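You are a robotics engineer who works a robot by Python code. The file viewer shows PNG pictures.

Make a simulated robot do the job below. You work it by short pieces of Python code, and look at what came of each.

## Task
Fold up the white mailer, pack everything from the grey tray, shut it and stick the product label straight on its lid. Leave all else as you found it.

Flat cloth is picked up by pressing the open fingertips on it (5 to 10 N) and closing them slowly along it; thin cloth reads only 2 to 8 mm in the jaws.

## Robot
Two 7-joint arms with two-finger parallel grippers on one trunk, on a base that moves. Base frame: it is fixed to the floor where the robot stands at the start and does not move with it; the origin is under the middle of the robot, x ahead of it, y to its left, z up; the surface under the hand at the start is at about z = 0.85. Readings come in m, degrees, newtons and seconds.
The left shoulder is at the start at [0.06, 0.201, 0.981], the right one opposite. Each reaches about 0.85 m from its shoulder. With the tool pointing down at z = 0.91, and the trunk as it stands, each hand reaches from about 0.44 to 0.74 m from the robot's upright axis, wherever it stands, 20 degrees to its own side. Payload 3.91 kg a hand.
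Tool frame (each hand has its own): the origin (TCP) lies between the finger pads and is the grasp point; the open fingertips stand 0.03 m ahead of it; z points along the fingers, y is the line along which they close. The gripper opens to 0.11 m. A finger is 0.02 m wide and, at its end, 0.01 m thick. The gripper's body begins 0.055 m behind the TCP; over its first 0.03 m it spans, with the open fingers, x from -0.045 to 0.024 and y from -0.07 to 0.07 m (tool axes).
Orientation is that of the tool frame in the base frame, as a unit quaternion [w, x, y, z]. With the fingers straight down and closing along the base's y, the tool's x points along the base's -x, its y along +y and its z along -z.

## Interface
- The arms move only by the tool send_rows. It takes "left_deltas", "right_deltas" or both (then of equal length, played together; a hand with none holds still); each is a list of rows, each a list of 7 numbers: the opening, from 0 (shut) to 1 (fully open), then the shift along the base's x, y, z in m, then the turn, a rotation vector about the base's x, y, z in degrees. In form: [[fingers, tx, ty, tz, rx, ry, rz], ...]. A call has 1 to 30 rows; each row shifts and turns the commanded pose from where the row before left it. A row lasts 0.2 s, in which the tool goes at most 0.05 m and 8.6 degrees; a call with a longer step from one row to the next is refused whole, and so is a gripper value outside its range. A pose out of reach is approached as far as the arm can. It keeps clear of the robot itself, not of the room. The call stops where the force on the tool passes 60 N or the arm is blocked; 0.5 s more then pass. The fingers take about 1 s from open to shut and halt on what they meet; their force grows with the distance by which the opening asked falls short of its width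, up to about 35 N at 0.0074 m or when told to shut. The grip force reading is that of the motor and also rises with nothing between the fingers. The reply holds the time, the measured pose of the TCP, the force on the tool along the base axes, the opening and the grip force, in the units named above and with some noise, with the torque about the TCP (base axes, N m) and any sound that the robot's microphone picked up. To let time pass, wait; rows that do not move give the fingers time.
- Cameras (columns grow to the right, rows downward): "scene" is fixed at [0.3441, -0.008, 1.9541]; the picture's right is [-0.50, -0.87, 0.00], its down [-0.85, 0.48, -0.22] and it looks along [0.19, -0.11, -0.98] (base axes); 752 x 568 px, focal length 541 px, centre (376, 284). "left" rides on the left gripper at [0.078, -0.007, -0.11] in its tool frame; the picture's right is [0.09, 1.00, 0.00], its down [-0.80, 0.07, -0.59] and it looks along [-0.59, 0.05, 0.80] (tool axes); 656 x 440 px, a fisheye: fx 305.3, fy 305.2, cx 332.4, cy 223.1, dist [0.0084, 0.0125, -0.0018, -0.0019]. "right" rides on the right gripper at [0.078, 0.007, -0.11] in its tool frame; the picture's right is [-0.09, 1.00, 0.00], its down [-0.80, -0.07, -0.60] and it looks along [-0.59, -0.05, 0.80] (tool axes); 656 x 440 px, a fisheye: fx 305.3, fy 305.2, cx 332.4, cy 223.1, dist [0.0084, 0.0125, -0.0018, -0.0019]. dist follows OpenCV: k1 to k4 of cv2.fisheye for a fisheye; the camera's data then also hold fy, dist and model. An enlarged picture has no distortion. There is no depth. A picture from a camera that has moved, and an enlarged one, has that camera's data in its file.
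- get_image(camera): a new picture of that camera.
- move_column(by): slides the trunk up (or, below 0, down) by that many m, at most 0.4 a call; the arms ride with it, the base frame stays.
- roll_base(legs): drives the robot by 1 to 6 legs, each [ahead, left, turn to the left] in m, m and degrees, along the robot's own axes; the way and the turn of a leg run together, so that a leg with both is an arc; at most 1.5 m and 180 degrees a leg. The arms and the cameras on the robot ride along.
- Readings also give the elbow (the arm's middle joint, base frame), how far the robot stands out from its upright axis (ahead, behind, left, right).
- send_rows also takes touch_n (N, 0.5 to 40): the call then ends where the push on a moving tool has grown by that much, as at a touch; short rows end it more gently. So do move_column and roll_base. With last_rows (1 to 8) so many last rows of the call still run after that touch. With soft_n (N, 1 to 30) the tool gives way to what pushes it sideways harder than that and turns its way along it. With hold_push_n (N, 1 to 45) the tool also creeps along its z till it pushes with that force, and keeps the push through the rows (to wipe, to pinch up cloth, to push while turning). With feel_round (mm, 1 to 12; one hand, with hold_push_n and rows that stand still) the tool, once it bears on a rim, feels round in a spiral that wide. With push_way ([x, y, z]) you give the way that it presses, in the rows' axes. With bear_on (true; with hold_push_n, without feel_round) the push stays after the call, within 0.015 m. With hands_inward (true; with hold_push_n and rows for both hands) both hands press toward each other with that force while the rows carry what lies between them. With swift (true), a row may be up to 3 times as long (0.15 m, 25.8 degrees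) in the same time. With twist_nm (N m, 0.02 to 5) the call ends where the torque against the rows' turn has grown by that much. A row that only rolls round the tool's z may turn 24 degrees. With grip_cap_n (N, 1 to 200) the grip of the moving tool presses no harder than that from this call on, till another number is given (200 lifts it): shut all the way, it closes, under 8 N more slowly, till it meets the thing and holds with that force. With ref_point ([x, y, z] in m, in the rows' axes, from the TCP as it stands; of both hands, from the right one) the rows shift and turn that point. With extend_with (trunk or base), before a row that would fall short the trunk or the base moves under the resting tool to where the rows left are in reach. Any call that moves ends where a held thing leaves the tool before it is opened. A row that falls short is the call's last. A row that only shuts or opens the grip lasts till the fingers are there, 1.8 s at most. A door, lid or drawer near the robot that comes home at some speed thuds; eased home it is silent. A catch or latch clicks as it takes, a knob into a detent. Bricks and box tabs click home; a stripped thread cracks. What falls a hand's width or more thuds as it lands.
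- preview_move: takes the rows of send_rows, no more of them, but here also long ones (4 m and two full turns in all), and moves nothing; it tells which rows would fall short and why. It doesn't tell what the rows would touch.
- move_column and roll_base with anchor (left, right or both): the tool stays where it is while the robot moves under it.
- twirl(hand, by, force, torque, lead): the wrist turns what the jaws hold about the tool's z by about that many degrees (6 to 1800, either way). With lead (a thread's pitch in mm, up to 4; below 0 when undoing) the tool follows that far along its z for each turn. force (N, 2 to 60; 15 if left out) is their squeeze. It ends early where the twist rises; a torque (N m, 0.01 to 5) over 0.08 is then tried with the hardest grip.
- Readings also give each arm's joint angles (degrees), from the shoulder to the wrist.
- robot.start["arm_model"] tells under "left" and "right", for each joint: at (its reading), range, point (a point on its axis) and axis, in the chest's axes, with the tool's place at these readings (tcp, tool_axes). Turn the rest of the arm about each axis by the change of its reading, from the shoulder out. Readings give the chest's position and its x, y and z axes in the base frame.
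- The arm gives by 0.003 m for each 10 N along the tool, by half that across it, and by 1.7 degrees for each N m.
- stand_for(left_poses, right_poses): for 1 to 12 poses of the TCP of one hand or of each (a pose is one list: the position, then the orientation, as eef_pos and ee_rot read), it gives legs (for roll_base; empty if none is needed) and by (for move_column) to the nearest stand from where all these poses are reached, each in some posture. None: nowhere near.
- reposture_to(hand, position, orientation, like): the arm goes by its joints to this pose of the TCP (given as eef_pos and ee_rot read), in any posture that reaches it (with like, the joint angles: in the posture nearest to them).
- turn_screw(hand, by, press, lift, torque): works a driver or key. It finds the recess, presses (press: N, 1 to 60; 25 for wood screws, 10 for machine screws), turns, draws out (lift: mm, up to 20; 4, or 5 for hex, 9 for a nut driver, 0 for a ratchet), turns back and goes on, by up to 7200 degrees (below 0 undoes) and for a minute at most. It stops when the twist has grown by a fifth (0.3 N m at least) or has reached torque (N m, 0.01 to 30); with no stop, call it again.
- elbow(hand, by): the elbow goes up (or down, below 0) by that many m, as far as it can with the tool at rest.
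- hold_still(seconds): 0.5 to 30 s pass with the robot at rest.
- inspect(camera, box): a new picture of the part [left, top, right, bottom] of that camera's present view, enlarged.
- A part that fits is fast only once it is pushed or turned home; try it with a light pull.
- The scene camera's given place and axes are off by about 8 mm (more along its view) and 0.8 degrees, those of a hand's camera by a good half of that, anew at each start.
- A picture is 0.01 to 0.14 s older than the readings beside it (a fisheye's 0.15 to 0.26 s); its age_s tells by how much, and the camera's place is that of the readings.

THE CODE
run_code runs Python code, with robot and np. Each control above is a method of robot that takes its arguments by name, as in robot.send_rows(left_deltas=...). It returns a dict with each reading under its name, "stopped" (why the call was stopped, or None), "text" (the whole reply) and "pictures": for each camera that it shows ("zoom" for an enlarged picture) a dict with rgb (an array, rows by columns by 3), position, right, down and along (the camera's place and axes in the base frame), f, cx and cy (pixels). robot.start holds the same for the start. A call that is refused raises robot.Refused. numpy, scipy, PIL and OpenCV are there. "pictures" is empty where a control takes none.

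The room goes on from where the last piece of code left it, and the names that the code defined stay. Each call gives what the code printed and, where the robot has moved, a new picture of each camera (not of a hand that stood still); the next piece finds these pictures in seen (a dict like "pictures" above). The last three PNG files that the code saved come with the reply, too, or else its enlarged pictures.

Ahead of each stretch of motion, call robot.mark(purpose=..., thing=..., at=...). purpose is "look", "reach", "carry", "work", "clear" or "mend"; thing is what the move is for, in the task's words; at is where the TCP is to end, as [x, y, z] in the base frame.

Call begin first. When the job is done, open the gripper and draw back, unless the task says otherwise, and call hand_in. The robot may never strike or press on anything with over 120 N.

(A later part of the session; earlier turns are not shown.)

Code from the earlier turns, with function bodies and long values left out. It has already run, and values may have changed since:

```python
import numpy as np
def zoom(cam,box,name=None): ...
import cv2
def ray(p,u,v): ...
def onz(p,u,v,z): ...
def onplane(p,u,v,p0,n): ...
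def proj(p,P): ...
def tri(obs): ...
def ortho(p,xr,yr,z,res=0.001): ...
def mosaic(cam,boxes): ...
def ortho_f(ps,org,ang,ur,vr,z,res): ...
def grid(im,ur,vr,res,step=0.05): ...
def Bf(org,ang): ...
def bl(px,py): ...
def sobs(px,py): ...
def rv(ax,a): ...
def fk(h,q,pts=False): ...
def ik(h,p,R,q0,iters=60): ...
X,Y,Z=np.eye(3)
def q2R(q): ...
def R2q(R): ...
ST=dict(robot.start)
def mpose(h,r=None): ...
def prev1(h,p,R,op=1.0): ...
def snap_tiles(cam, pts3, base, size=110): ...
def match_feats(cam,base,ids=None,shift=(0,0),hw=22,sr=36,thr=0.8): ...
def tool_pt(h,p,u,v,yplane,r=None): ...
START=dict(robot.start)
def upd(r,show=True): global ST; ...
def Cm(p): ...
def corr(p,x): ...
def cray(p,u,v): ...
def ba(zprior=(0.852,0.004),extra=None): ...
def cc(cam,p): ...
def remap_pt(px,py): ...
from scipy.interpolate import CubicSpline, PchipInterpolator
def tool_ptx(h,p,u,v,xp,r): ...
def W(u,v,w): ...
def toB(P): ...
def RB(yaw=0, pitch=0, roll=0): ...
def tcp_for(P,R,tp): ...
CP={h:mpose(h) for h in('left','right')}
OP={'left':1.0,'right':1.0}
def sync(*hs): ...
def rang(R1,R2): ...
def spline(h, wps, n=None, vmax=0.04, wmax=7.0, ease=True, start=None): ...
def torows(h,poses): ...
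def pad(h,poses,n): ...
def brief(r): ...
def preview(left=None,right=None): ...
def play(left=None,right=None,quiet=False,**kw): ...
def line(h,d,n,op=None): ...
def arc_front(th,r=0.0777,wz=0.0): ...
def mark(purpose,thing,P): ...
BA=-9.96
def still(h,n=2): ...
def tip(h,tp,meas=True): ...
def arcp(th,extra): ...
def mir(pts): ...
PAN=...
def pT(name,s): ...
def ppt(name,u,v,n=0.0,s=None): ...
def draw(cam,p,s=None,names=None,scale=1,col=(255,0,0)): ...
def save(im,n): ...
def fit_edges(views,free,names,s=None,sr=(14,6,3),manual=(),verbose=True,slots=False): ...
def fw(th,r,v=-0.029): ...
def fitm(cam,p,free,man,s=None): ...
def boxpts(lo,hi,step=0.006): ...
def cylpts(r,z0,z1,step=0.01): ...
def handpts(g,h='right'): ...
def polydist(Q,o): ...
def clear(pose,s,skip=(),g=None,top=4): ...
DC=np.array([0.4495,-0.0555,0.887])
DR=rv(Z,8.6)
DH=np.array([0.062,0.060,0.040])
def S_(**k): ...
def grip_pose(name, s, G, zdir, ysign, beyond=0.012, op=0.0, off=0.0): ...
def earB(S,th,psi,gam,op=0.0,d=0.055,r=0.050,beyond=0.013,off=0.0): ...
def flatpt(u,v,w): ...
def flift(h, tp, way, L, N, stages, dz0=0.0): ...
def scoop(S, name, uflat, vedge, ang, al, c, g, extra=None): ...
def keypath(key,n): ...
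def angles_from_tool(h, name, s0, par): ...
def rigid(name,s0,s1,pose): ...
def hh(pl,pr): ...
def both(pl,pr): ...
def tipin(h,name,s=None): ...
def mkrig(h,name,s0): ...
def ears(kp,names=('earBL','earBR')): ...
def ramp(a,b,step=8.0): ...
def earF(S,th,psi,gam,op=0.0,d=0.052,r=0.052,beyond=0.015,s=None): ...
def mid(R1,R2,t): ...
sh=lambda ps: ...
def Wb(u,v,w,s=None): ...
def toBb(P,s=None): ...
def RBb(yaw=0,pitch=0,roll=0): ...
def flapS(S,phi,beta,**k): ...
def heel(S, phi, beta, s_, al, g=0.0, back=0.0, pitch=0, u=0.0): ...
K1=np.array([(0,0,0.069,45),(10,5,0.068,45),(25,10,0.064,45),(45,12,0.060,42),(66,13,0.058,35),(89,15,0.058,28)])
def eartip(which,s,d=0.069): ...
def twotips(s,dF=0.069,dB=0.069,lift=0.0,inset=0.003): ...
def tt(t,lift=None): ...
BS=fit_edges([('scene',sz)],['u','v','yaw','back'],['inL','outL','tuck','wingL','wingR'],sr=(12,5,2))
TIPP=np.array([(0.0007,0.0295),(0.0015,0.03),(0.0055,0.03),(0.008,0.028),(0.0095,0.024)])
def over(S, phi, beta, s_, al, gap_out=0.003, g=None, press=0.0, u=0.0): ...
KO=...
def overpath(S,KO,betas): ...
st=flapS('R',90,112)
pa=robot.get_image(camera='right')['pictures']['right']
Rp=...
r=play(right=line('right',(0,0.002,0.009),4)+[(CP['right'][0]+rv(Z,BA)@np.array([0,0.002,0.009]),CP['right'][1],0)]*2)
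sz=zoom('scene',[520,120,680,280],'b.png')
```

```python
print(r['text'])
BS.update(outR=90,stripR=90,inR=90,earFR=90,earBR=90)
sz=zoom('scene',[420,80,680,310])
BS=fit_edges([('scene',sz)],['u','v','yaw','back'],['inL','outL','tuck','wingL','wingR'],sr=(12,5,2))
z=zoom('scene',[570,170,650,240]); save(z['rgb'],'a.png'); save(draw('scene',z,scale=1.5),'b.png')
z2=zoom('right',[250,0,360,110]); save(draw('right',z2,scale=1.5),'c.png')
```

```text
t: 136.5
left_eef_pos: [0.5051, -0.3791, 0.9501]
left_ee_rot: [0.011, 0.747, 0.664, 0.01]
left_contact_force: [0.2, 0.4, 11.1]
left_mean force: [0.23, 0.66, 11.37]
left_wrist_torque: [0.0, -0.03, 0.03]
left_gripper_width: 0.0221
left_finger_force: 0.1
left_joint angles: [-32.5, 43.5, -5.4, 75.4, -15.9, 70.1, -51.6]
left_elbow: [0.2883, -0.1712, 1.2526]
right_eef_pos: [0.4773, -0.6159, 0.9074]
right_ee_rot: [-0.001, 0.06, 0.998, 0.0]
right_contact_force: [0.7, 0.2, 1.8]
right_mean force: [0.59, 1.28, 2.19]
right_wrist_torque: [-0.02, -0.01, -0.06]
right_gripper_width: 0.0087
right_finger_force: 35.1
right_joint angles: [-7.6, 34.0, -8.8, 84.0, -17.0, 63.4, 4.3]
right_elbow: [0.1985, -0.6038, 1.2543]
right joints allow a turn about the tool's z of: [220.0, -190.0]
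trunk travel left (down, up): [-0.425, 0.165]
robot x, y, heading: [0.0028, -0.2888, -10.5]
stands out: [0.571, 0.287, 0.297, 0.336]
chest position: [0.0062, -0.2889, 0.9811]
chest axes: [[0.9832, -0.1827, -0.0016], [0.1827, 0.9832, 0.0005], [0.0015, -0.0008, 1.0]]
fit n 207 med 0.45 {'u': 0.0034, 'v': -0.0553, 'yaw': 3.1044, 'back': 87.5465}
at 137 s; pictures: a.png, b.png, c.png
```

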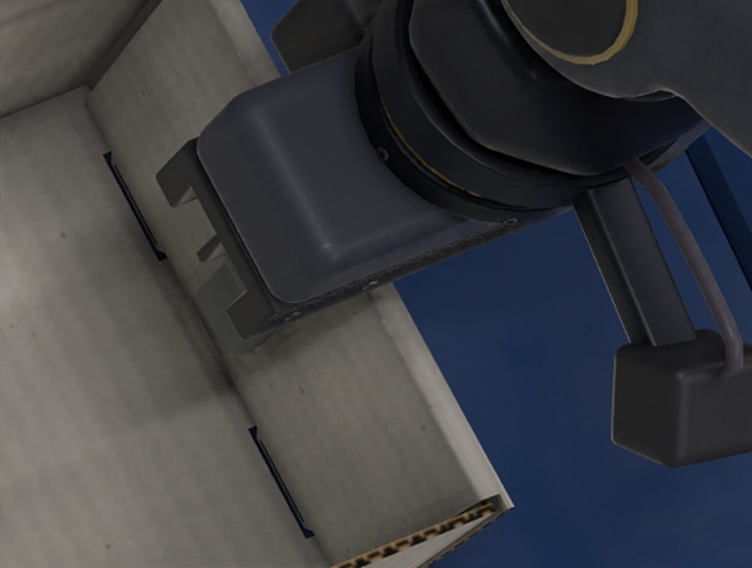

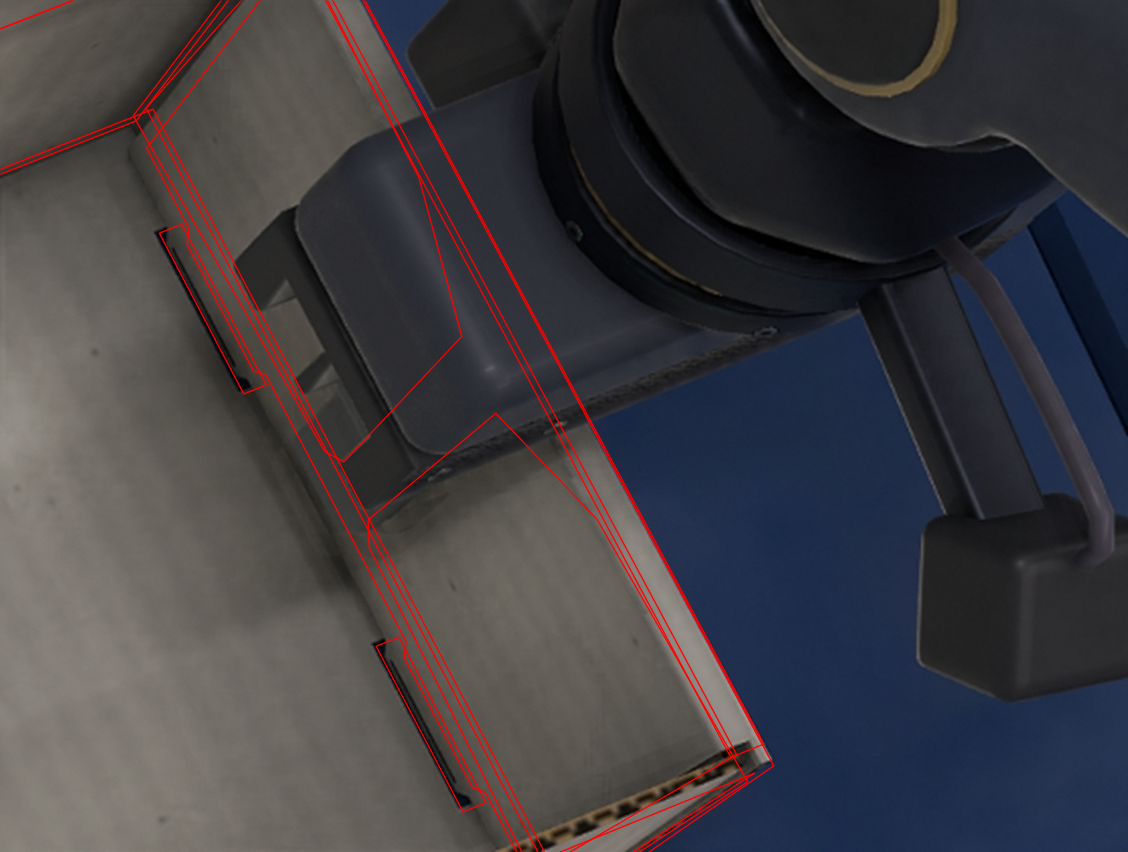

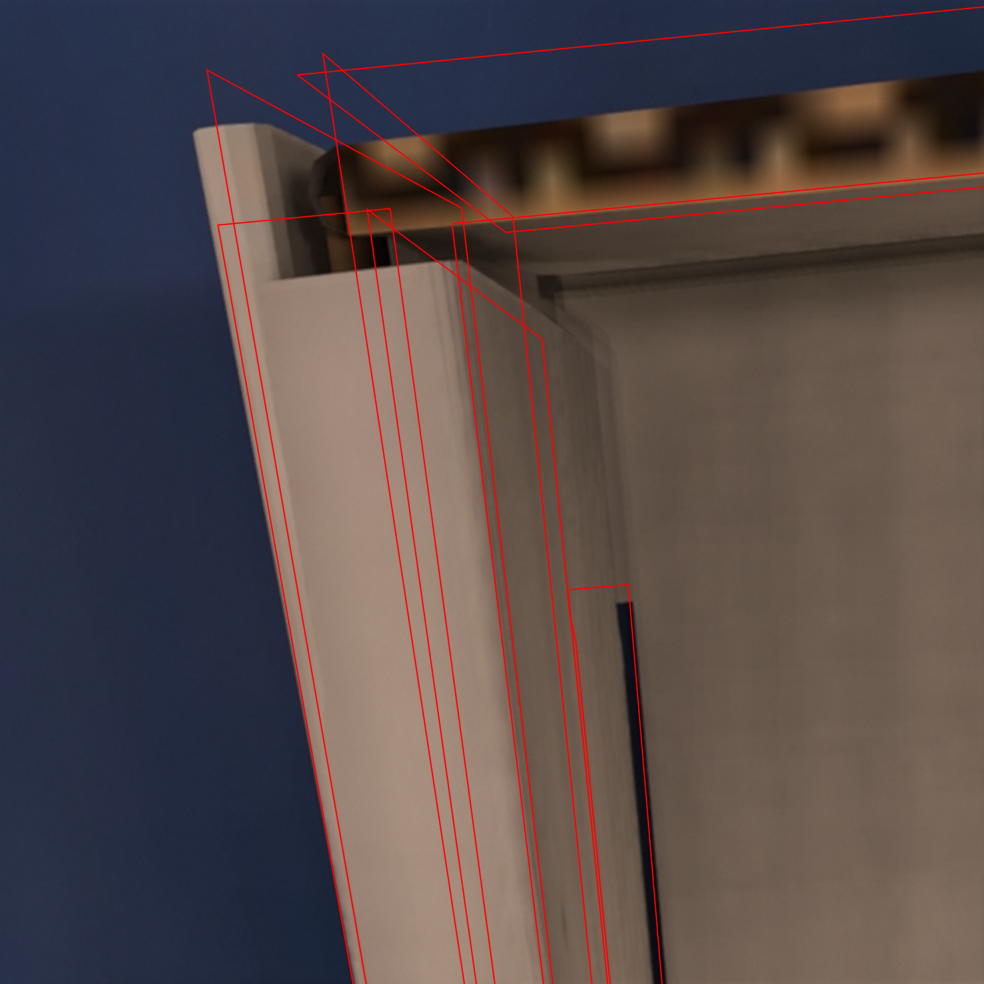

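```python
mark('work','white mailer, press the right wall\'s top down',CP['right'][0]-Z*0.012)
r=play(right=still('right',2)+line('right',(0,0,-0.012),4)+[(CP['right'][0]-Z*0.012,CP['right'][1],0)]*2,grip_cap_n=10); print(r['right_wrist_torque']); print([l for l in r['text'].split('\n') if 'ound' in l or 'lick' in l], [k for k in r if k not in START])
z=zoom('scene',[570,170,650,240]); save(z['rgb'],'a.png')
z2=zoom('right',[250,0,360,110],'c.png')
```

```text
t 138.2 stopped None
 left B[-0.0033  0.0632  0.1001] F[ 1.3 -0.8 11.5] w 0.0221 g 0.0 err [-0.7 -2.7  3. ] 0.5deg
 right B[ 0.0111 -0.1741  0.05  ] F[-1.5  0.5 11.6] w 0.0095 g 10.6 err [ 0.1 -1.7  7.4] 0.3deg 
  >> right joints allow a turn about the tool's z of: [220.0, -200.0] | heard: click, click
[0.03, -0.04, 0.01]
['heard: click, click'] ['left_mean force', 'right_mean force', "right joints allow a turn about the tool's z of", 'heard']
at 138 s; pictures: scene, right, a.png, c.png
```

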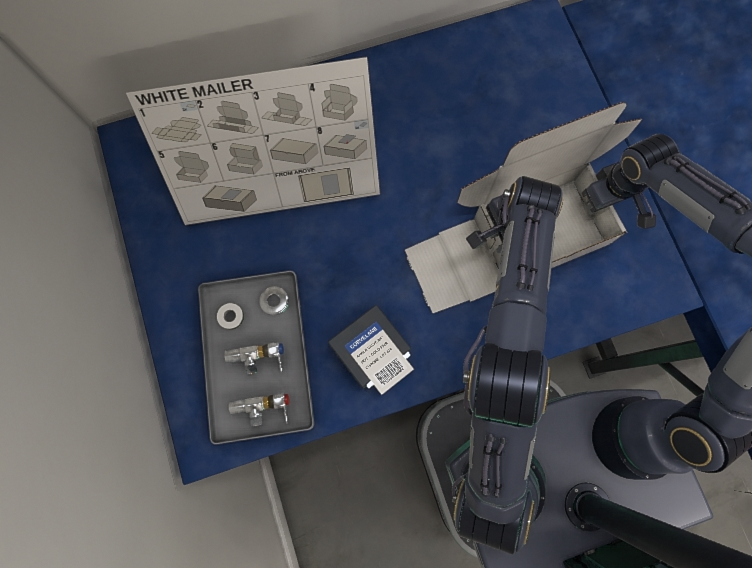

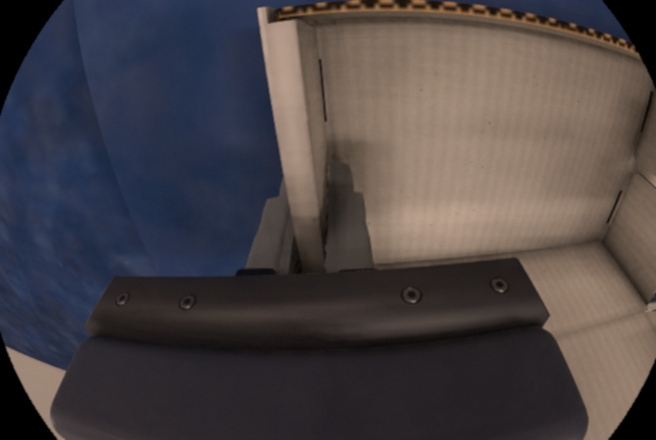

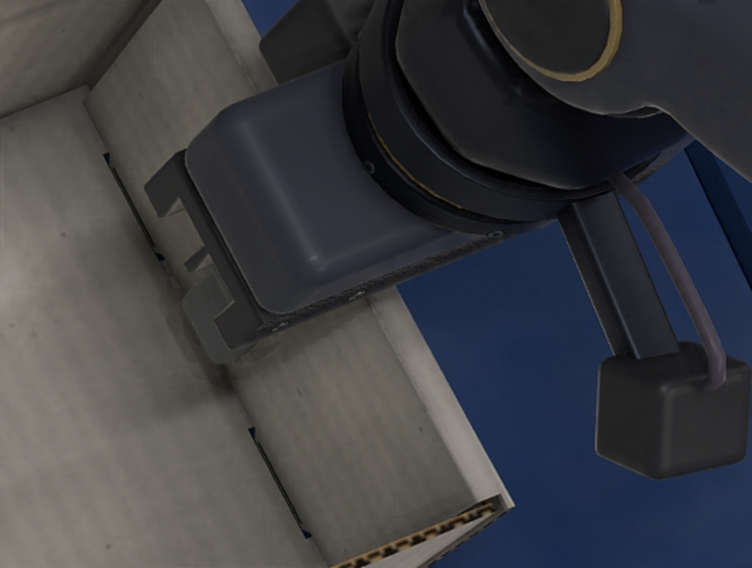

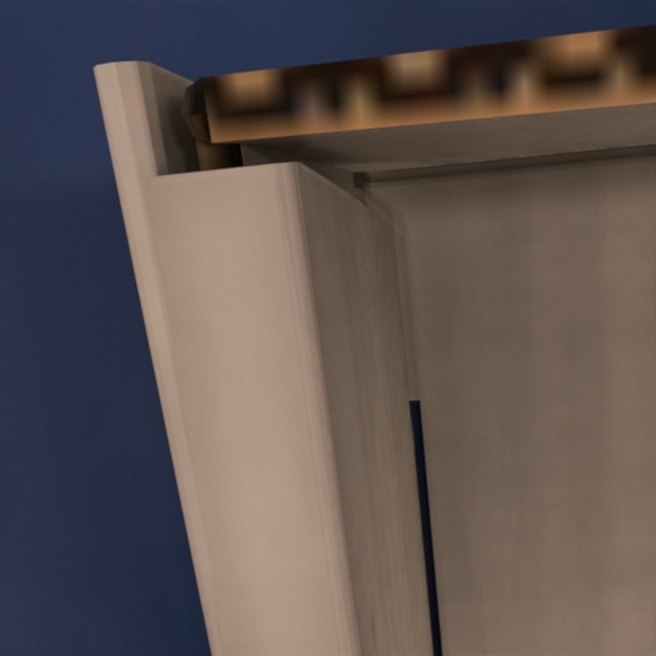

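```python
sync(); BS.update(earFL=73,earBL=73,front=86,back=86)
for al,pit in[(45,0),(38,0),(38,-10)]:
    x,st=heel('L',9,0,0.069,al,pitch=pit); print(al,pit,toBb(x[0]),clear(x,BS,top=5))
K2=np.array([(9,2,0.069,40),(20,8,0.066,40),(36,12,0.062,40)])
for k in K2:
    x,st=heel('L',*k); print(k,toBb(x[0]),clear(x,st,top=4))
g0,_=heel('L',8,0,0.069,40); vb=rv(Z,BA+BS['yaw'])@Y; ub=rv(Z,BA+BS['yaw'])@X
pL,RL_=CP['left']; o=OP['left']
Lw=[(pL+Z*0.03+vb*0.012,mid(RL_,g0[1],0.03),o),(Wb(-0.01,0.22,0.135),mid(RL_,g0[1],0.45),0.1),(g0[0]+vb*0.02+Z*0.04,mid(RL_,g0[1],0.95),0),(g0[0]+vb*0.016,g0[1],0)]
Lp=spline('left',Lw,wmax=8,vmax=0.03)
for a in Lp: print(toBb(a[0]),clear(a,BS,top=3))
preview(left=Lp+[heel('L',*k)[0] for k in K2])
```

```text
45 0 [0.     0.3027 0.0322] body-disp 0 wrist-disp 0 fp-inL 2 fp-table 5 fm-inL 8
38 0 [0.     0.3011 0.0336] body-disp 0 fp-inL 3 fp-table 4 fm-inL 7 fm-table 10
38 -10 [0.0047 0.3009 0.0333] fp-inL 2 fp-table 3 fm-inL 5 fm-table 9 body-disp 11
[ 9.     2.     0.069 40.   ] [-0.      0.3014  0.0362] fm-inL -0 body-disp 0 fp-table 7 fp-inL 8
[20.     8.     0.066 40.   ] [-0.      0.2889  0.0724] fm-inL 0 fp-inL 8 body-disp 18 fp-table 44
[36.    12.     0.062 40.   ] [-0.      0.2596  0.1122] fm-inL -0 fp-inL 9 fm-stripL 58 body-inL 59
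[-0.0002  0.1223  0.1127] fm-earFL 12 fp-earBL 12 fm-earBL 29
[-0.0003  0.1305  0.13  ] fm-earFL 26 fp-earBL 26 body-lid 36
[-0.0012  0.1432  0.1319] fm-earFL 28 fp-earBL 28 body-wingL 32
[-0.0034  0.158   0.1332] fm-earFL 31 body-wingL 31 fp-earBL 32
[-0.0061  0.1742  0.1341] body-wingL 32 fm-earFL 37 fp-earBL 42
[-0.0085  0.191   0.1347] body-wingL 40 fm-earFL 47 fp-earFL 53
[-0.01    0.2075  0.1349] body-wingL 51 fm-earFL 58 fp-earFL 65
[-0.0098  0.2231  0.1349] body-wingL 59 fm-earFL 70 fm-earBL 76
[-0.0086  0.2405  0.1325] body-wingL 74 fm-earFL 83 fm-earBL 87
[-0.0069  0.2599  0.1268] body-wingL 87 fp-inL 90 fp-table 93
[-0.0049  0.2794  0.1183] body-disp 73 fp-inL 82 fp-table 86
[-0.0031  0.2972  0.1076] body-disp 52 fp-inL 73 fp-table 76
[-0.0014  0.3113  0.0949] body-disp 33 fp-disp 60 fp-inL 63
[-0.0003  0.32    0.0807] body-disp 15 fp-disp 45 fp-table 51
[0.0001 0.3218 0.0643] body-disp 0 fp-disp 33 fp-table 35
[0.0001 0.3198 0.0424] body-disp 0 fp-table 13 fm-table 19
[-0.      0.3179  0.0304] body-disp 0 fp-table 2 fm-table 7
preview 20 every row is in reach
at 138 s; pictures: scene
```

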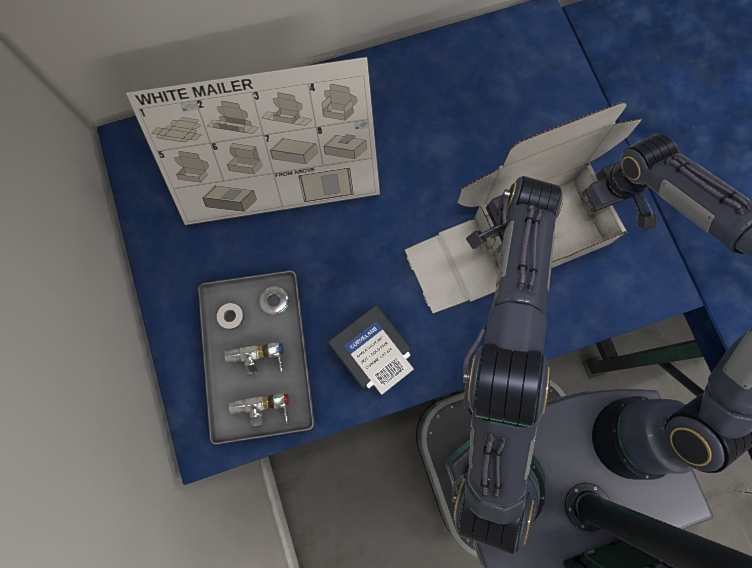

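```python
import inspect
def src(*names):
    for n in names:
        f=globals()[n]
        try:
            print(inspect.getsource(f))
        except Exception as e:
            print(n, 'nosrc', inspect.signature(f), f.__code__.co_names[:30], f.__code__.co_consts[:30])
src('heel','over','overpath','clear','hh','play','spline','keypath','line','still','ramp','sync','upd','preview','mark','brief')
print(BS)
print(K1); print(K2); print(KO)
```

```text
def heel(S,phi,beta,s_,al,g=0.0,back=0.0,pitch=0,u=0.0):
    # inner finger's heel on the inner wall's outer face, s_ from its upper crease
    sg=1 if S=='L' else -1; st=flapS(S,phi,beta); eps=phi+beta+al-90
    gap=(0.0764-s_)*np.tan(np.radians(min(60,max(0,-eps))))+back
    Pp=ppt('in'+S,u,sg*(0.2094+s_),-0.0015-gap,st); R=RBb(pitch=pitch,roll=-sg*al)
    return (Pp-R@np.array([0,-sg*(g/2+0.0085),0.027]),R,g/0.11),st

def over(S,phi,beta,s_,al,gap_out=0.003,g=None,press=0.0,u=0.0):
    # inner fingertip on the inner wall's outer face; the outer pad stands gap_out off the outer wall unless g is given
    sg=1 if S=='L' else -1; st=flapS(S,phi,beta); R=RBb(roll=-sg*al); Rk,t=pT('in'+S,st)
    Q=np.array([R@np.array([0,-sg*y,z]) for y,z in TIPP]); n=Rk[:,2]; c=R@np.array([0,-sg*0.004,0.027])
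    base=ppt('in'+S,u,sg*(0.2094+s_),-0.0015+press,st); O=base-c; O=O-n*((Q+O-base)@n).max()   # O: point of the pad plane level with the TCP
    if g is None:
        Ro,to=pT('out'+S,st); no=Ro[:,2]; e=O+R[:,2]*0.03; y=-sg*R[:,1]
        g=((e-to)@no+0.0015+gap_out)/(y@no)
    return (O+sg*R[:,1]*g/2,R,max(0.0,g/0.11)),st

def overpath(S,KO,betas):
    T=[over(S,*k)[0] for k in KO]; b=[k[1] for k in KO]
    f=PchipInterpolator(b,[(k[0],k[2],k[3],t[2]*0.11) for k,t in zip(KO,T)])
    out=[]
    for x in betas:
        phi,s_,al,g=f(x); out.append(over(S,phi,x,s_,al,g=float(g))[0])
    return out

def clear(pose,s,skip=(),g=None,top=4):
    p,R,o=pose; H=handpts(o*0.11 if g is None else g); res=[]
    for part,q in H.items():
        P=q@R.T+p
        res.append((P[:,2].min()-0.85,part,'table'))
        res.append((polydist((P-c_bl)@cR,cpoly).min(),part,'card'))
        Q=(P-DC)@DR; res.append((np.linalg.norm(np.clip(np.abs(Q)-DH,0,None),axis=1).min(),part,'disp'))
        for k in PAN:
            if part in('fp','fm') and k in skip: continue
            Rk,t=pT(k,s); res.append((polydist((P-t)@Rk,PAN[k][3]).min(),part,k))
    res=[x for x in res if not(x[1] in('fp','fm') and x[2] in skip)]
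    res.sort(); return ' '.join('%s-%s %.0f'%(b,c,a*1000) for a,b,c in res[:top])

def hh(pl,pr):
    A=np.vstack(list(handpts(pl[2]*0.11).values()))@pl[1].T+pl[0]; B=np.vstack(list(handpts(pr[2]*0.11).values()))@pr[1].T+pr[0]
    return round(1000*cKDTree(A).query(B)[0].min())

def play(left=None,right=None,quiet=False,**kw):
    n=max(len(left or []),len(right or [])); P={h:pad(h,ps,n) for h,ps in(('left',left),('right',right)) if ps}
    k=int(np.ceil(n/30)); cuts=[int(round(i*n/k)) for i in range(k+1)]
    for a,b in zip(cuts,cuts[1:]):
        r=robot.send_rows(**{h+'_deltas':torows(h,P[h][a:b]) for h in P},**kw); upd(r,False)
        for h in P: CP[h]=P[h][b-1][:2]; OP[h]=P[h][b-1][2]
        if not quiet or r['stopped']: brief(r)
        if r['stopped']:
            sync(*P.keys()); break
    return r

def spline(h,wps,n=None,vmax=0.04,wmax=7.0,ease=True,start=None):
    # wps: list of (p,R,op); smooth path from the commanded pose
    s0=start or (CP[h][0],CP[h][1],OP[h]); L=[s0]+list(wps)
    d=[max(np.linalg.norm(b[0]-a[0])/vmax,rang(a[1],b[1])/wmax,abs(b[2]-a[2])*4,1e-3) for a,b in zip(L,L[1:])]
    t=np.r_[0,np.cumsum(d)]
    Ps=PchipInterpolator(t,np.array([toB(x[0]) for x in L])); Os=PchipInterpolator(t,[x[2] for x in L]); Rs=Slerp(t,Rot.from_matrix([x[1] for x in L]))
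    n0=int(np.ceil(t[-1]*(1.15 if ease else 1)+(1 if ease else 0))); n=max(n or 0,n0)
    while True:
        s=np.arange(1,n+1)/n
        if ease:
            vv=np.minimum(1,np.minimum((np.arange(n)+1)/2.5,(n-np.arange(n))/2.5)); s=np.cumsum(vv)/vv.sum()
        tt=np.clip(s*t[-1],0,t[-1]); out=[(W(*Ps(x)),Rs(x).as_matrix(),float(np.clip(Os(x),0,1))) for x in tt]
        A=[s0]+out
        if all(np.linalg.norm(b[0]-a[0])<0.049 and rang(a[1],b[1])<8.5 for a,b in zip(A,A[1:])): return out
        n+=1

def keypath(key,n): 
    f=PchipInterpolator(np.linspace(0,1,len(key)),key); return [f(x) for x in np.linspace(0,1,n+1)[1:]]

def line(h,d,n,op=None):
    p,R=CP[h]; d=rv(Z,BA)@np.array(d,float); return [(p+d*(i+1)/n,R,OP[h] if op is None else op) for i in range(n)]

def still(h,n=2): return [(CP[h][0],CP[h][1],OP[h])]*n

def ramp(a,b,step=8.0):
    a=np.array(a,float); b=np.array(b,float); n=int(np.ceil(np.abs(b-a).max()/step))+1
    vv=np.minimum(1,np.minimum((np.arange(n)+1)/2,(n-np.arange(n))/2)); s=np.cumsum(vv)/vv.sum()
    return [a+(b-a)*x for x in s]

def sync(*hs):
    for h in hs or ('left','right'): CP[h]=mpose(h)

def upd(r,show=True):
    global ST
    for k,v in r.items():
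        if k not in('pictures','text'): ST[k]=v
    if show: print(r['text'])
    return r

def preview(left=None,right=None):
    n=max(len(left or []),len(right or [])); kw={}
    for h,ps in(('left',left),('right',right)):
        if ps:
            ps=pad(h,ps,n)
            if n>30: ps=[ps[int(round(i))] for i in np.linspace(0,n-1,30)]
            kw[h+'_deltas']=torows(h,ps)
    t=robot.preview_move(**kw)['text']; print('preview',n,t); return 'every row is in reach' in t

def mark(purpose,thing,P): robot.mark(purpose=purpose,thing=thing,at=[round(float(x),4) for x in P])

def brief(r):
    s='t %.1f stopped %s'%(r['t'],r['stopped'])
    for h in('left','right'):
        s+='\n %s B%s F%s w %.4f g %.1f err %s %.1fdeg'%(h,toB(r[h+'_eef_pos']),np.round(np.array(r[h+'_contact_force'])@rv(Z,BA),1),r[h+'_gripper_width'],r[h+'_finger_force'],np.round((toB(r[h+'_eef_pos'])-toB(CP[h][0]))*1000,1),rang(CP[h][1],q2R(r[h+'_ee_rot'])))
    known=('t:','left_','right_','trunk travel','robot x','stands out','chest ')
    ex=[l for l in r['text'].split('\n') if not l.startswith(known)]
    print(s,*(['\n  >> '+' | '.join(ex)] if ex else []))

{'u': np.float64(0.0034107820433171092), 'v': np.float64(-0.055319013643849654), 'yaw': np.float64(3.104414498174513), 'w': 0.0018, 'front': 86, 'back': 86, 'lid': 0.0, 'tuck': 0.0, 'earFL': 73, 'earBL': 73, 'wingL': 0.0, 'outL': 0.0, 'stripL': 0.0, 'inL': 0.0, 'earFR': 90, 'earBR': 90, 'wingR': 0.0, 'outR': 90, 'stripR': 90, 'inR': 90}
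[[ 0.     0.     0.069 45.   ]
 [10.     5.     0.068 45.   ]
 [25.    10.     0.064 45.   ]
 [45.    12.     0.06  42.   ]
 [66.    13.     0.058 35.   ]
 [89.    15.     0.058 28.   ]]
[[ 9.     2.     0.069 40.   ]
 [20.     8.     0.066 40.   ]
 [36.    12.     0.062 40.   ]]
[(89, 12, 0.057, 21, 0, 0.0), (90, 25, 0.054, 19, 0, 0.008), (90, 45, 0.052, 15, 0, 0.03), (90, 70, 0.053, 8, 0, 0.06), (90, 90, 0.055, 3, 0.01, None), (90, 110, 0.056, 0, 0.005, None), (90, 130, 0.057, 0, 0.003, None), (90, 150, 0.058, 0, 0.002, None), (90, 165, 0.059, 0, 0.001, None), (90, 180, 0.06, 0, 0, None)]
at 138 s; pictures: none, as the robot has not moved
```

```python
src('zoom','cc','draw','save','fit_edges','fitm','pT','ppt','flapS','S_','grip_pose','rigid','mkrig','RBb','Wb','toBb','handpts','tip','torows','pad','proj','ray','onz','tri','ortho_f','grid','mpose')
print({k:(v[0],v[1],v[2]) for k,v in PAN.items()})
print({k:np.round(np.array(v[3]),4).tolist() for k,v in PAN.items()})
print(DC,DR,DH)
r=robot.get_image(camera='scene'); save(r['pictures']['scene']['rgb'],'sc')
r=robot.get_image(camera='left'); save(r['pictures']['left']['rgb'],'le')
r=robot.get_image(camera='right'); save(r['pictures']['right']['rgb'],'ri')
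```

```text
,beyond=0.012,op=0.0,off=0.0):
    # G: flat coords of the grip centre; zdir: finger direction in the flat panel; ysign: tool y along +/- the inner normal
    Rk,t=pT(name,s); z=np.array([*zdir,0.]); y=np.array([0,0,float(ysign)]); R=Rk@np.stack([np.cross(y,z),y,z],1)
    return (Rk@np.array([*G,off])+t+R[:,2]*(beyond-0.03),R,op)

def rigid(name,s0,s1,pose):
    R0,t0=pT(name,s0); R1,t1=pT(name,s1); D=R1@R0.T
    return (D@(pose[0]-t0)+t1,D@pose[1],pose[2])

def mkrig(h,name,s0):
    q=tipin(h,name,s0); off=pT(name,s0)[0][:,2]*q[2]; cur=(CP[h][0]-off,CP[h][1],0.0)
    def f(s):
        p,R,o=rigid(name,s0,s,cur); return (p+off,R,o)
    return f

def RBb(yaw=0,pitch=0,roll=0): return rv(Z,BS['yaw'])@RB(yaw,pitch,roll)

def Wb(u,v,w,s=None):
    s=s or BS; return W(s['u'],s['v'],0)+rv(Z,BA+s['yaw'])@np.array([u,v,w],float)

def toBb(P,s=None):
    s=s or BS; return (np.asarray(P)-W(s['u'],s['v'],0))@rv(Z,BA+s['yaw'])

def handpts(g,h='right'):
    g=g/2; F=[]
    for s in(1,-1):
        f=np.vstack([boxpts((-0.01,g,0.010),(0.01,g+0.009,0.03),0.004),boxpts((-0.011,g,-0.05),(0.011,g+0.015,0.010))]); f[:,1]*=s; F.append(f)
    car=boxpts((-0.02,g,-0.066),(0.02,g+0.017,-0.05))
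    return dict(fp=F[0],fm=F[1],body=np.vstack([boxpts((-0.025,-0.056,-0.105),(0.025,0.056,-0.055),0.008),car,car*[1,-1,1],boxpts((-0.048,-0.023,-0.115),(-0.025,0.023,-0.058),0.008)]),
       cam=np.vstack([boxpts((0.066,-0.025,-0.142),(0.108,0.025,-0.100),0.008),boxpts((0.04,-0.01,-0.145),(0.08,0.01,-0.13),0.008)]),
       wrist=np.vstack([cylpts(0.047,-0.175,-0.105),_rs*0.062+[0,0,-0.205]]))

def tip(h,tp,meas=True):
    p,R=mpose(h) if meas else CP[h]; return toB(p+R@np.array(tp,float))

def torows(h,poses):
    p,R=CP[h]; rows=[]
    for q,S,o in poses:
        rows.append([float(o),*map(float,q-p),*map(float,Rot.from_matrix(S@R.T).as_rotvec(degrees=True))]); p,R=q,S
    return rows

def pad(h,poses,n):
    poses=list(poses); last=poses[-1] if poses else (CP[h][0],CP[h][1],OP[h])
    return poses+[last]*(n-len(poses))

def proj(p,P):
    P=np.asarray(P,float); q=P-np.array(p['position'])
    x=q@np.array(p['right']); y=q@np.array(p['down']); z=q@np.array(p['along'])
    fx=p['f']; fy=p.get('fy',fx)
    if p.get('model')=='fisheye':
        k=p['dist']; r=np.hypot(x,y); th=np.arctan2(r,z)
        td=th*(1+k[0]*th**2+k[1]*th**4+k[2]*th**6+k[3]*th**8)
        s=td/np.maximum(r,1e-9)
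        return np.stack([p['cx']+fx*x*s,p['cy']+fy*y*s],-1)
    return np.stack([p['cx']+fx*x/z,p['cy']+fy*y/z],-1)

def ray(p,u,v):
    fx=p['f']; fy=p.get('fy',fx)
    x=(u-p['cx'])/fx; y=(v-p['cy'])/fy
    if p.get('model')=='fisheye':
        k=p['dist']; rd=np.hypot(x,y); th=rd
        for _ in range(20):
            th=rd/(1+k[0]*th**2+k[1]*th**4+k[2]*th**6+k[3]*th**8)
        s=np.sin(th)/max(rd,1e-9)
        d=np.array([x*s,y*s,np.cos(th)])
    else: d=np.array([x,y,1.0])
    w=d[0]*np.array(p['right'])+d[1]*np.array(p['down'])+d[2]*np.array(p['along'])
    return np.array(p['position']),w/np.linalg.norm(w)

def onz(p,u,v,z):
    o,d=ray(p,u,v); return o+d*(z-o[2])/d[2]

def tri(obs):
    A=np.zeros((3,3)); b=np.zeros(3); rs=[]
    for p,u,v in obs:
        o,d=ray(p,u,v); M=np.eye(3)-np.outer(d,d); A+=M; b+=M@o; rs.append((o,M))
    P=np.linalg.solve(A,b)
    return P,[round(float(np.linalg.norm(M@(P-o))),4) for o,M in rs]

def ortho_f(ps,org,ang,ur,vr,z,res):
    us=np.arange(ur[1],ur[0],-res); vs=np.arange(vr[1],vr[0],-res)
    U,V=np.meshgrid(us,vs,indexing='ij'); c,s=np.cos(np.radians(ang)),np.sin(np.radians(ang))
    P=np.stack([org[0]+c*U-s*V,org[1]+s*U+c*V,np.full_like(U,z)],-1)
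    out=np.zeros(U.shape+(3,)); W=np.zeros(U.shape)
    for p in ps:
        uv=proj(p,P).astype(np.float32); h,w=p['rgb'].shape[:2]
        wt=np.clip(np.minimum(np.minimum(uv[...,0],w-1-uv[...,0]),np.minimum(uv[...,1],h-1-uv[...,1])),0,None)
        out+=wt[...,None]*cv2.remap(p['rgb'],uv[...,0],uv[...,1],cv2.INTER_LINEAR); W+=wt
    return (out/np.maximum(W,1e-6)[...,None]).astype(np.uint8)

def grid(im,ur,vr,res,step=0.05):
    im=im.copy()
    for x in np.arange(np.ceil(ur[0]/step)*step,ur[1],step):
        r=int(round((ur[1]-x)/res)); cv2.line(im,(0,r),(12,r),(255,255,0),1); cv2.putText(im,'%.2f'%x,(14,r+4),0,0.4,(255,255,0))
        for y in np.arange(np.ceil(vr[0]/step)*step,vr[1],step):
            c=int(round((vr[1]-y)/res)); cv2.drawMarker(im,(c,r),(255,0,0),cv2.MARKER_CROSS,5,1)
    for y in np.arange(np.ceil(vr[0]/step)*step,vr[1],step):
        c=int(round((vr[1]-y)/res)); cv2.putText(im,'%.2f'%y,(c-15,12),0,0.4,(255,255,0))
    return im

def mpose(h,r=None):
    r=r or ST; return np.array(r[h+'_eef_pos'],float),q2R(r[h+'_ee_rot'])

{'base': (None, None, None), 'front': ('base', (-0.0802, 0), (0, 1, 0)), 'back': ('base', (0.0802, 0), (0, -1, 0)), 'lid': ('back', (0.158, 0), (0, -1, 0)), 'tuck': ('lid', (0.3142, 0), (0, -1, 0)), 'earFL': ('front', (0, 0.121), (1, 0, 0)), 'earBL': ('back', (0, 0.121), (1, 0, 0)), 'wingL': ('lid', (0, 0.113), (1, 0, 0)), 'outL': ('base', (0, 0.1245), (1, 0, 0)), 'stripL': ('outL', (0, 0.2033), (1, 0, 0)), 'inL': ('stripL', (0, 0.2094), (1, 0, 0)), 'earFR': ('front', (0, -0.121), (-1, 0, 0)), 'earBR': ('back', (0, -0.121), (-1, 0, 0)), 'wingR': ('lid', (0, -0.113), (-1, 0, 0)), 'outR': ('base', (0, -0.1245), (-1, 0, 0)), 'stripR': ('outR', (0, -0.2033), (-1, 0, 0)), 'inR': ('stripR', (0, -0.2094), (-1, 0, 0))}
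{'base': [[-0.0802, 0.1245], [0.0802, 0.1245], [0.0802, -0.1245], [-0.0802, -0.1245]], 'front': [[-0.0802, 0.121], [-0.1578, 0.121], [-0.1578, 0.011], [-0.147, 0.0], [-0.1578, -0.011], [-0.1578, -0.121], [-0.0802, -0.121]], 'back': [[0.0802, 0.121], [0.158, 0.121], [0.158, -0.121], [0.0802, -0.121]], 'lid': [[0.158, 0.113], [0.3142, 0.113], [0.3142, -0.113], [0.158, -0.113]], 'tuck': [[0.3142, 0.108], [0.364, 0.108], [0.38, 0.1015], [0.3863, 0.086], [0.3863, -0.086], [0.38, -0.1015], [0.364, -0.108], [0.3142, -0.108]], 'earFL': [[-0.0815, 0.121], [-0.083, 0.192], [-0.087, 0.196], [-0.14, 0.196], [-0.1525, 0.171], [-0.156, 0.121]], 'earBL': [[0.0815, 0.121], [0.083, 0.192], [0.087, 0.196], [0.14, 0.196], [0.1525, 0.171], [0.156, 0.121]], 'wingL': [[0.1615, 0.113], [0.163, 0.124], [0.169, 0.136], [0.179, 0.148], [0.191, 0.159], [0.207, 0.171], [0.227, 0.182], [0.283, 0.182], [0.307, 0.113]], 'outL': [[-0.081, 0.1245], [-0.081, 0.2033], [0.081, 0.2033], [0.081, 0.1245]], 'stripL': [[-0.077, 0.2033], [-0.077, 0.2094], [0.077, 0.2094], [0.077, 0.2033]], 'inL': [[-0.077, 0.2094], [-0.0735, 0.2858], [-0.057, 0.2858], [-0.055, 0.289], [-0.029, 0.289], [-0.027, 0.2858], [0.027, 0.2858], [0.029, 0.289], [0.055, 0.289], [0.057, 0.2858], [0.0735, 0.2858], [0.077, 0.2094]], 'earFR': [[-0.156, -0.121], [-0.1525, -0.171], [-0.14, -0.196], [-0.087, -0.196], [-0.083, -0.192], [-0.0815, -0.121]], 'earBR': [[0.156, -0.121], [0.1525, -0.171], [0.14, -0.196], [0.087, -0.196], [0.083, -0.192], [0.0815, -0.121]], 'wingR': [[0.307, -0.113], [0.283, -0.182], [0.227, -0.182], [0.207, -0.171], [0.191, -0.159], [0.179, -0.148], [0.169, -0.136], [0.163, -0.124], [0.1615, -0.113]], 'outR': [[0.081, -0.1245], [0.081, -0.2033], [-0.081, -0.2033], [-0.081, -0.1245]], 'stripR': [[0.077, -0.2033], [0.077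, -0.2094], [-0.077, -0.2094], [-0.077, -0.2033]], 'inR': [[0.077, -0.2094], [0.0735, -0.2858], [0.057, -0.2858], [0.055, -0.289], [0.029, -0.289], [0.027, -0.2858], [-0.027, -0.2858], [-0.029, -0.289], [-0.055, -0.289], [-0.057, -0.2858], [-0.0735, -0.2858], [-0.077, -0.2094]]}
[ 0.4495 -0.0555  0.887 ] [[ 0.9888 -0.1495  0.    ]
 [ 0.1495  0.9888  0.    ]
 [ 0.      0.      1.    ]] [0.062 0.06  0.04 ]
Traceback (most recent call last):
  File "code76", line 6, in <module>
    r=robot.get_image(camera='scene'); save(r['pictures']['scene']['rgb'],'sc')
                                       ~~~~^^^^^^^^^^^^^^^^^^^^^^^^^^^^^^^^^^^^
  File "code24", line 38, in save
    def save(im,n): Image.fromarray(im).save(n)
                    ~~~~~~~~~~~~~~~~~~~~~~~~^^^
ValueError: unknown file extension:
at 138 s; pictures: none, as the robot has not moved
```

```python
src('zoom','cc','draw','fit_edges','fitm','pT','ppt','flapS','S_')
r=robot.get_image(camera='scene'); sc=r['pictures']['scene']; save(cv2.resize(sc['rgb'],None,fx=2,fy=2,interpolation=cv2.INTER_CUBIC),'sc.png')
r=robot.get_image(camera='left'); le=r['pictures']['left']; save(le['rgb'],'le.png')
r=robot.get_image(camera='right'); ri=r['pictures']['right']; save(ri['rgb'],'ri.png')
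```

```text
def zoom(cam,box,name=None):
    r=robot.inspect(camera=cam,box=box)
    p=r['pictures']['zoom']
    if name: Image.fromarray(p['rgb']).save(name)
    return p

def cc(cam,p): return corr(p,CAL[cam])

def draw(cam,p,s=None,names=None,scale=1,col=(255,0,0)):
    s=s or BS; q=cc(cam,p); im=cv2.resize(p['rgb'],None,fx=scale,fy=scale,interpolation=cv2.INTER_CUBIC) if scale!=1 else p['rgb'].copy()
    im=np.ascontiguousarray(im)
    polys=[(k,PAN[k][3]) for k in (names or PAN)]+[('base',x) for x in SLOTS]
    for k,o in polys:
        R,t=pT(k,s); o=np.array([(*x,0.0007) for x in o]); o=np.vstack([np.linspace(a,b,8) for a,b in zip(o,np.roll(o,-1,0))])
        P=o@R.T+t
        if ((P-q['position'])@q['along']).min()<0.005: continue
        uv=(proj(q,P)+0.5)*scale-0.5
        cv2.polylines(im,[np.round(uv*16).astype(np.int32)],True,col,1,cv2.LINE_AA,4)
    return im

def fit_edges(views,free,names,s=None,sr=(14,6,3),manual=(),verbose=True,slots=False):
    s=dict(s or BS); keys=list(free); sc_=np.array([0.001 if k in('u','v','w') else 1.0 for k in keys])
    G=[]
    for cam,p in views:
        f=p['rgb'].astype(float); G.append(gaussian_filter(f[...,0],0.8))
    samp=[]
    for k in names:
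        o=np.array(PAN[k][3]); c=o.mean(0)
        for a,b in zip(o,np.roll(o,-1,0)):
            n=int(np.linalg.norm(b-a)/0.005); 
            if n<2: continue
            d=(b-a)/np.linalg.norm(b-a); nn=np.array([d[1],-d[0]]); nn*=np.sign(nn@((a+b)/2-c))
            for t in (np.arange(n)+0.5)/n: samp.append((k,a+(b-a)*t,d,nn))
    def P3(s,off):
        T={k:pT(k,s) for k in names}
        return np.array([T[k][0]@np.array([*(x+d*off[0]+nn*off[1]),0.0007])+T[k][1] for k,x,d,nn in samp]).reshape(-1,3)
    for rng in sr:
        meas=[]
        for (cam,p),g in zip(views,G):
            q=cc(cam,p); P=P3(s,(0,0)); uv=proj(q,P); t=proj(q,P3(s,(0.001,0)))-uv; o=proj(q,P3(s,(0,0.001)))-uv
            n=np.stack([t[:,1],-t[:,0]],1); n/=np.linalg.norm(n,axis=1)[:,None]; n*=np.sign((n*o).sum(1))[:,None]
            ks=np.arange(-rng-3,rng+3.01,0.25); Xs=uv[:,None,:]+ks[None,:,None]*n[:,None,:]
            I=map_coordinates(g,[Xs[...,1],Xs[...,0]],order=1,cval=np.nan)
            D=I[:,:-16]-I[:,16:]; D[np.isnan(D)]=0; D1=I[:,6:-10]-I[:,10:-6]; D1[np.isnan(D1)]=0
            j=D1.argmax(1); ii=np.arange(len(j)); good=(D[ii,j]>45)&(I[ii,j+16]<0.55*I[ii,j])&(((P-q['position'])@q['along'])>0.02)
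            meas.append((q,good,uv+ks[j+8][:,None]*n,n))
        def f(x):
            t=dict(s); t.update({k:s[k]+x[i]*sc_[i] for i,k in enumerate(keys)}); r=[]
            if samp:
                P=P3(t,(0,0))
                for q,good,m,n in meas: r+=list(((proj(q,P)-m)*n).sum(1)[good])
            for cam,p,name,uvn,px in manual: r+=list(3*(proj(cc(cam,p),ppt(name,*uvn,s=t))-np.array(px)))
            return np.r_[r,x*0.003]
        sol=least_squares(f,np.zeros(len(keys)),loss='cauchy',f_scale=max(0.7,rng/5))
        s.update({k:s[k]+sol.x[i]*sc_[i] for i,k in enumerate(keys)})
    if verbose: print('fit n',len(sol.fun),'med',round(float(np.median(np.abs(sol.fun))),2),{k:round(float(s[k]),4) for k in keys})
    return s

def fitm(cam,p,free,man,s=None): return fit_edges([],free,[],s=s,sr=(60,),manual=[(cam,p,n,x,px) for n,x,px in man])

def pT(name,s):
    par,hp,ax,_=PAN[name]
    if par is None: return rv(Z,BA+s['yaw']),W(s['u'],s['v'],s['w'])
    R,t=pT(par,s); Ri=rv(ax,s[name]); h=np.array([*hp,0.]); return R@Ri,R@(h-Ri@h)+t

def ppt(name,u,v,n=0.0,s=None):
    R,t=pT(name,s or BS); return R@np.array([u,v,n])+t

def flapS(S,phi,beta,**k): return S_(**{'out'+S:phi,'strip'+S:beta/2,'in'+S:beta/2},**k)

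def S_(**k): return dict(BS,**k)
at 138 s; pictures: sc.png, le.png, ri.png
```

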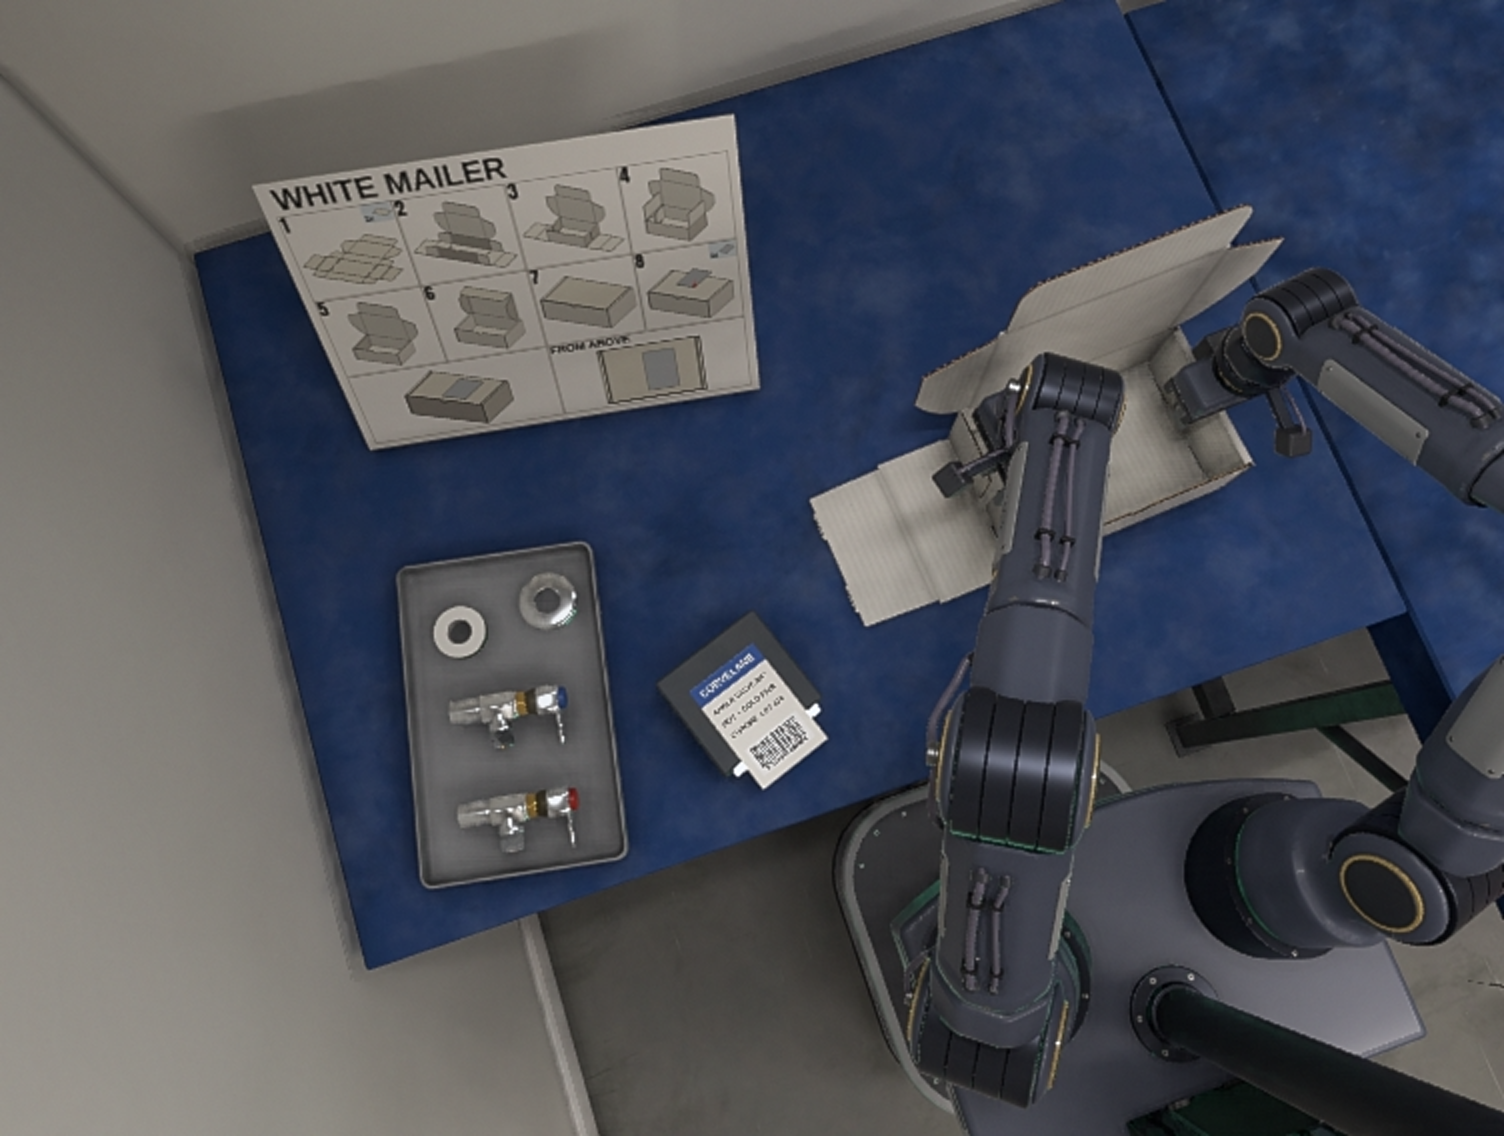

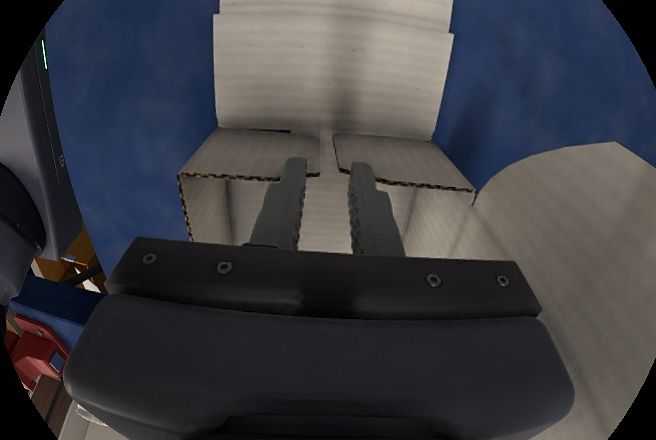

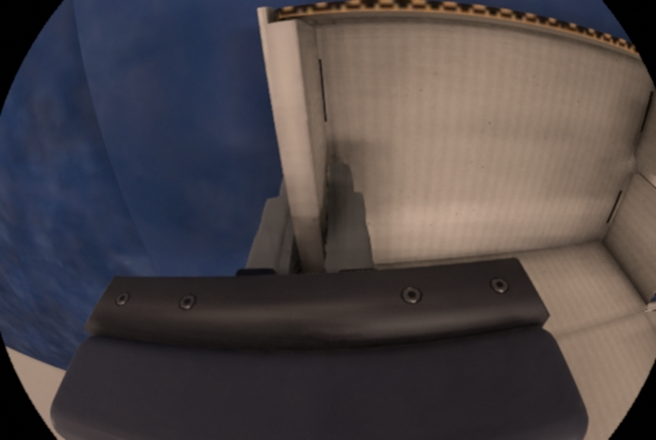

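```python
BS0=dict(BS)
for du,dv,yw in [(0.04,0,0),(0.05,0,0),(0.05,-0.01,0),(0.06,0,0),(0.04,-0.02,0),(0.04,0,-3)]:
    BS.update(u=BS0['u']+du,v=BS0['v']+dv,yaw=yw)
    print('---',du,dv,yw)
    for k in [(8,2,0.069,40),(20,8,0.066,40)]:
        ps,st=heel('L',*k)
        print(k,toB(ps[0]),clear(ps,st,skip=('inL',),top=5))
BS.update(BS0)
print(CP['left'][0],toB(CP['left'][0]),toB(CP['right'][0]),OP)
print(toBb(CP['right'][0]), np.round(RBb().T@CP['right'][1],3))
print(TIPP)
for k in ST: 
    if 'joint' in k or 'elbow' in k or 'force' in k or 'torque' in k: print(k,np.round(ST[k],2))
```

```text
--- 0.04 0 0
(8, 2, 0.069, 40) [0.0434 0.2464 0.0333] fp-table 5 fm-table 10 cam-disp 17 body-table 39 wrist-disp 44
(20, 8, 0.066, 40) [0.0434 0.2336 0.0724] fp-table 44 fm-table 49 cam-disp 56 body-disp 58 body-inL 61
--- 0.05 0 0
(8, 2, 0.069, 40) [0.0534 0.2464 0.0333] fp-table 5 fm-table 10 cam-disp 17 body-table 39 wrist-disp 53
(20, 8, 0.066, 40) [0.0534 0.2336 0.0724] fp-table 44 fm-table 49 cam-disp 57 body-inL 61 fm-stripL 62
--- 0.05 -0.01 0
(8, 2, 0.069, 40) [0.0534 0.2364 0.0333] fp-table 5 fm-table 10 cam-disp 19 body-table 39 wrist-disp 55
(20, 8, 0.066, 40) [0.0534 0.2236 0.0724] fp-table 44 fm-table 49 cam-disp 60 body-inL 61 fm-stripL 62
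--- 0.06 0 0
(8, 2, 0.069, 40) [0.0634 0.2464 0.0333] fp-table 5 fm-table 10 cam-disp 17 body-table 39 wrist-disp 62
(20, 8, 0.066, 40) [0.0634 0.2336 0.0724] fp-table 44 fm-table 49 cam-disp 58 body-inL 61 fm-stripL 62
--- 0.04 -0.02 0
(8, 2, 0.069, 40) [0.0434 0.2264 0.0333] fp-table 5 fm-table 10 cam-disp 22 body-table 39 wrist-disp 50
(20, 8, 0.066, 40) [0.0434 0.2136 0.0724] fp-table 44 fm-table 49 body-inL 61 fm-stripL 62 cam-disp 62
--- 0.04 0 -3
(8, 2, 0.069, 40) [0.0592 0.246  0.0333] fp-table 5 fm-table 10 cam-disp 17 body-table 39 wrist-disp 62
(20, 8, 0.066, 40) [0.0585 0.2332 0.0724] fp-table 44 fm-table 49 cam-disp 57 body-inL 61 fm-stripL 62
[ 0.505  -0.3789  0.9501] [-0.0033  0.0632  0.1001] [ 0.0111 -0.1741  0.05  ] {'left': np.float64(0.2133412821139663), 'right': 0}
[ 0.0012 -0.119   0.05  ] [[ 1.     0.002 -0.004]
 [-0.002  1.    -0.002]
 [ 0.004  0.002  1.   ]]
[[0.0007 0.0295]
 [0.0015 0.03  ]
 [0.0055 0.03  ]
 [0.008  0.028 ]
 [0.0095 0.024 ]]
left_contact_force [ 1.1 -1.  11.5]
left_wrist_torque [-0.01 -0.01 -0.01]
left_finger_force 0.0
left_joint angles [-32.5  43.6  -5.4  75.3 -15.9  70.1 -51.7]
left_elbow [ 0.29 -0.17  1.25]
right_contact_force [-1.4  0.8 11.6]
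right_wrist_torque [ 0.03 -0.04  0.01]
right_finger_force 10.6
right_joint angles [ -7.2  34.6  -8.8  84.5 -17.1  61.9   4.3]
right_elbow [ 0.2  -0.6   1.25]
left joints allow a turn about the tool's z of [ 140. -270.]
right joints allow a turn about the tool's z of [ 220. -200.]
left_mean force [ 0.92 -0.45 11.63]
right_mean force [-1.56 -0.31 12.17]
at 138 s; pictures: none, as the robot has not moved
```

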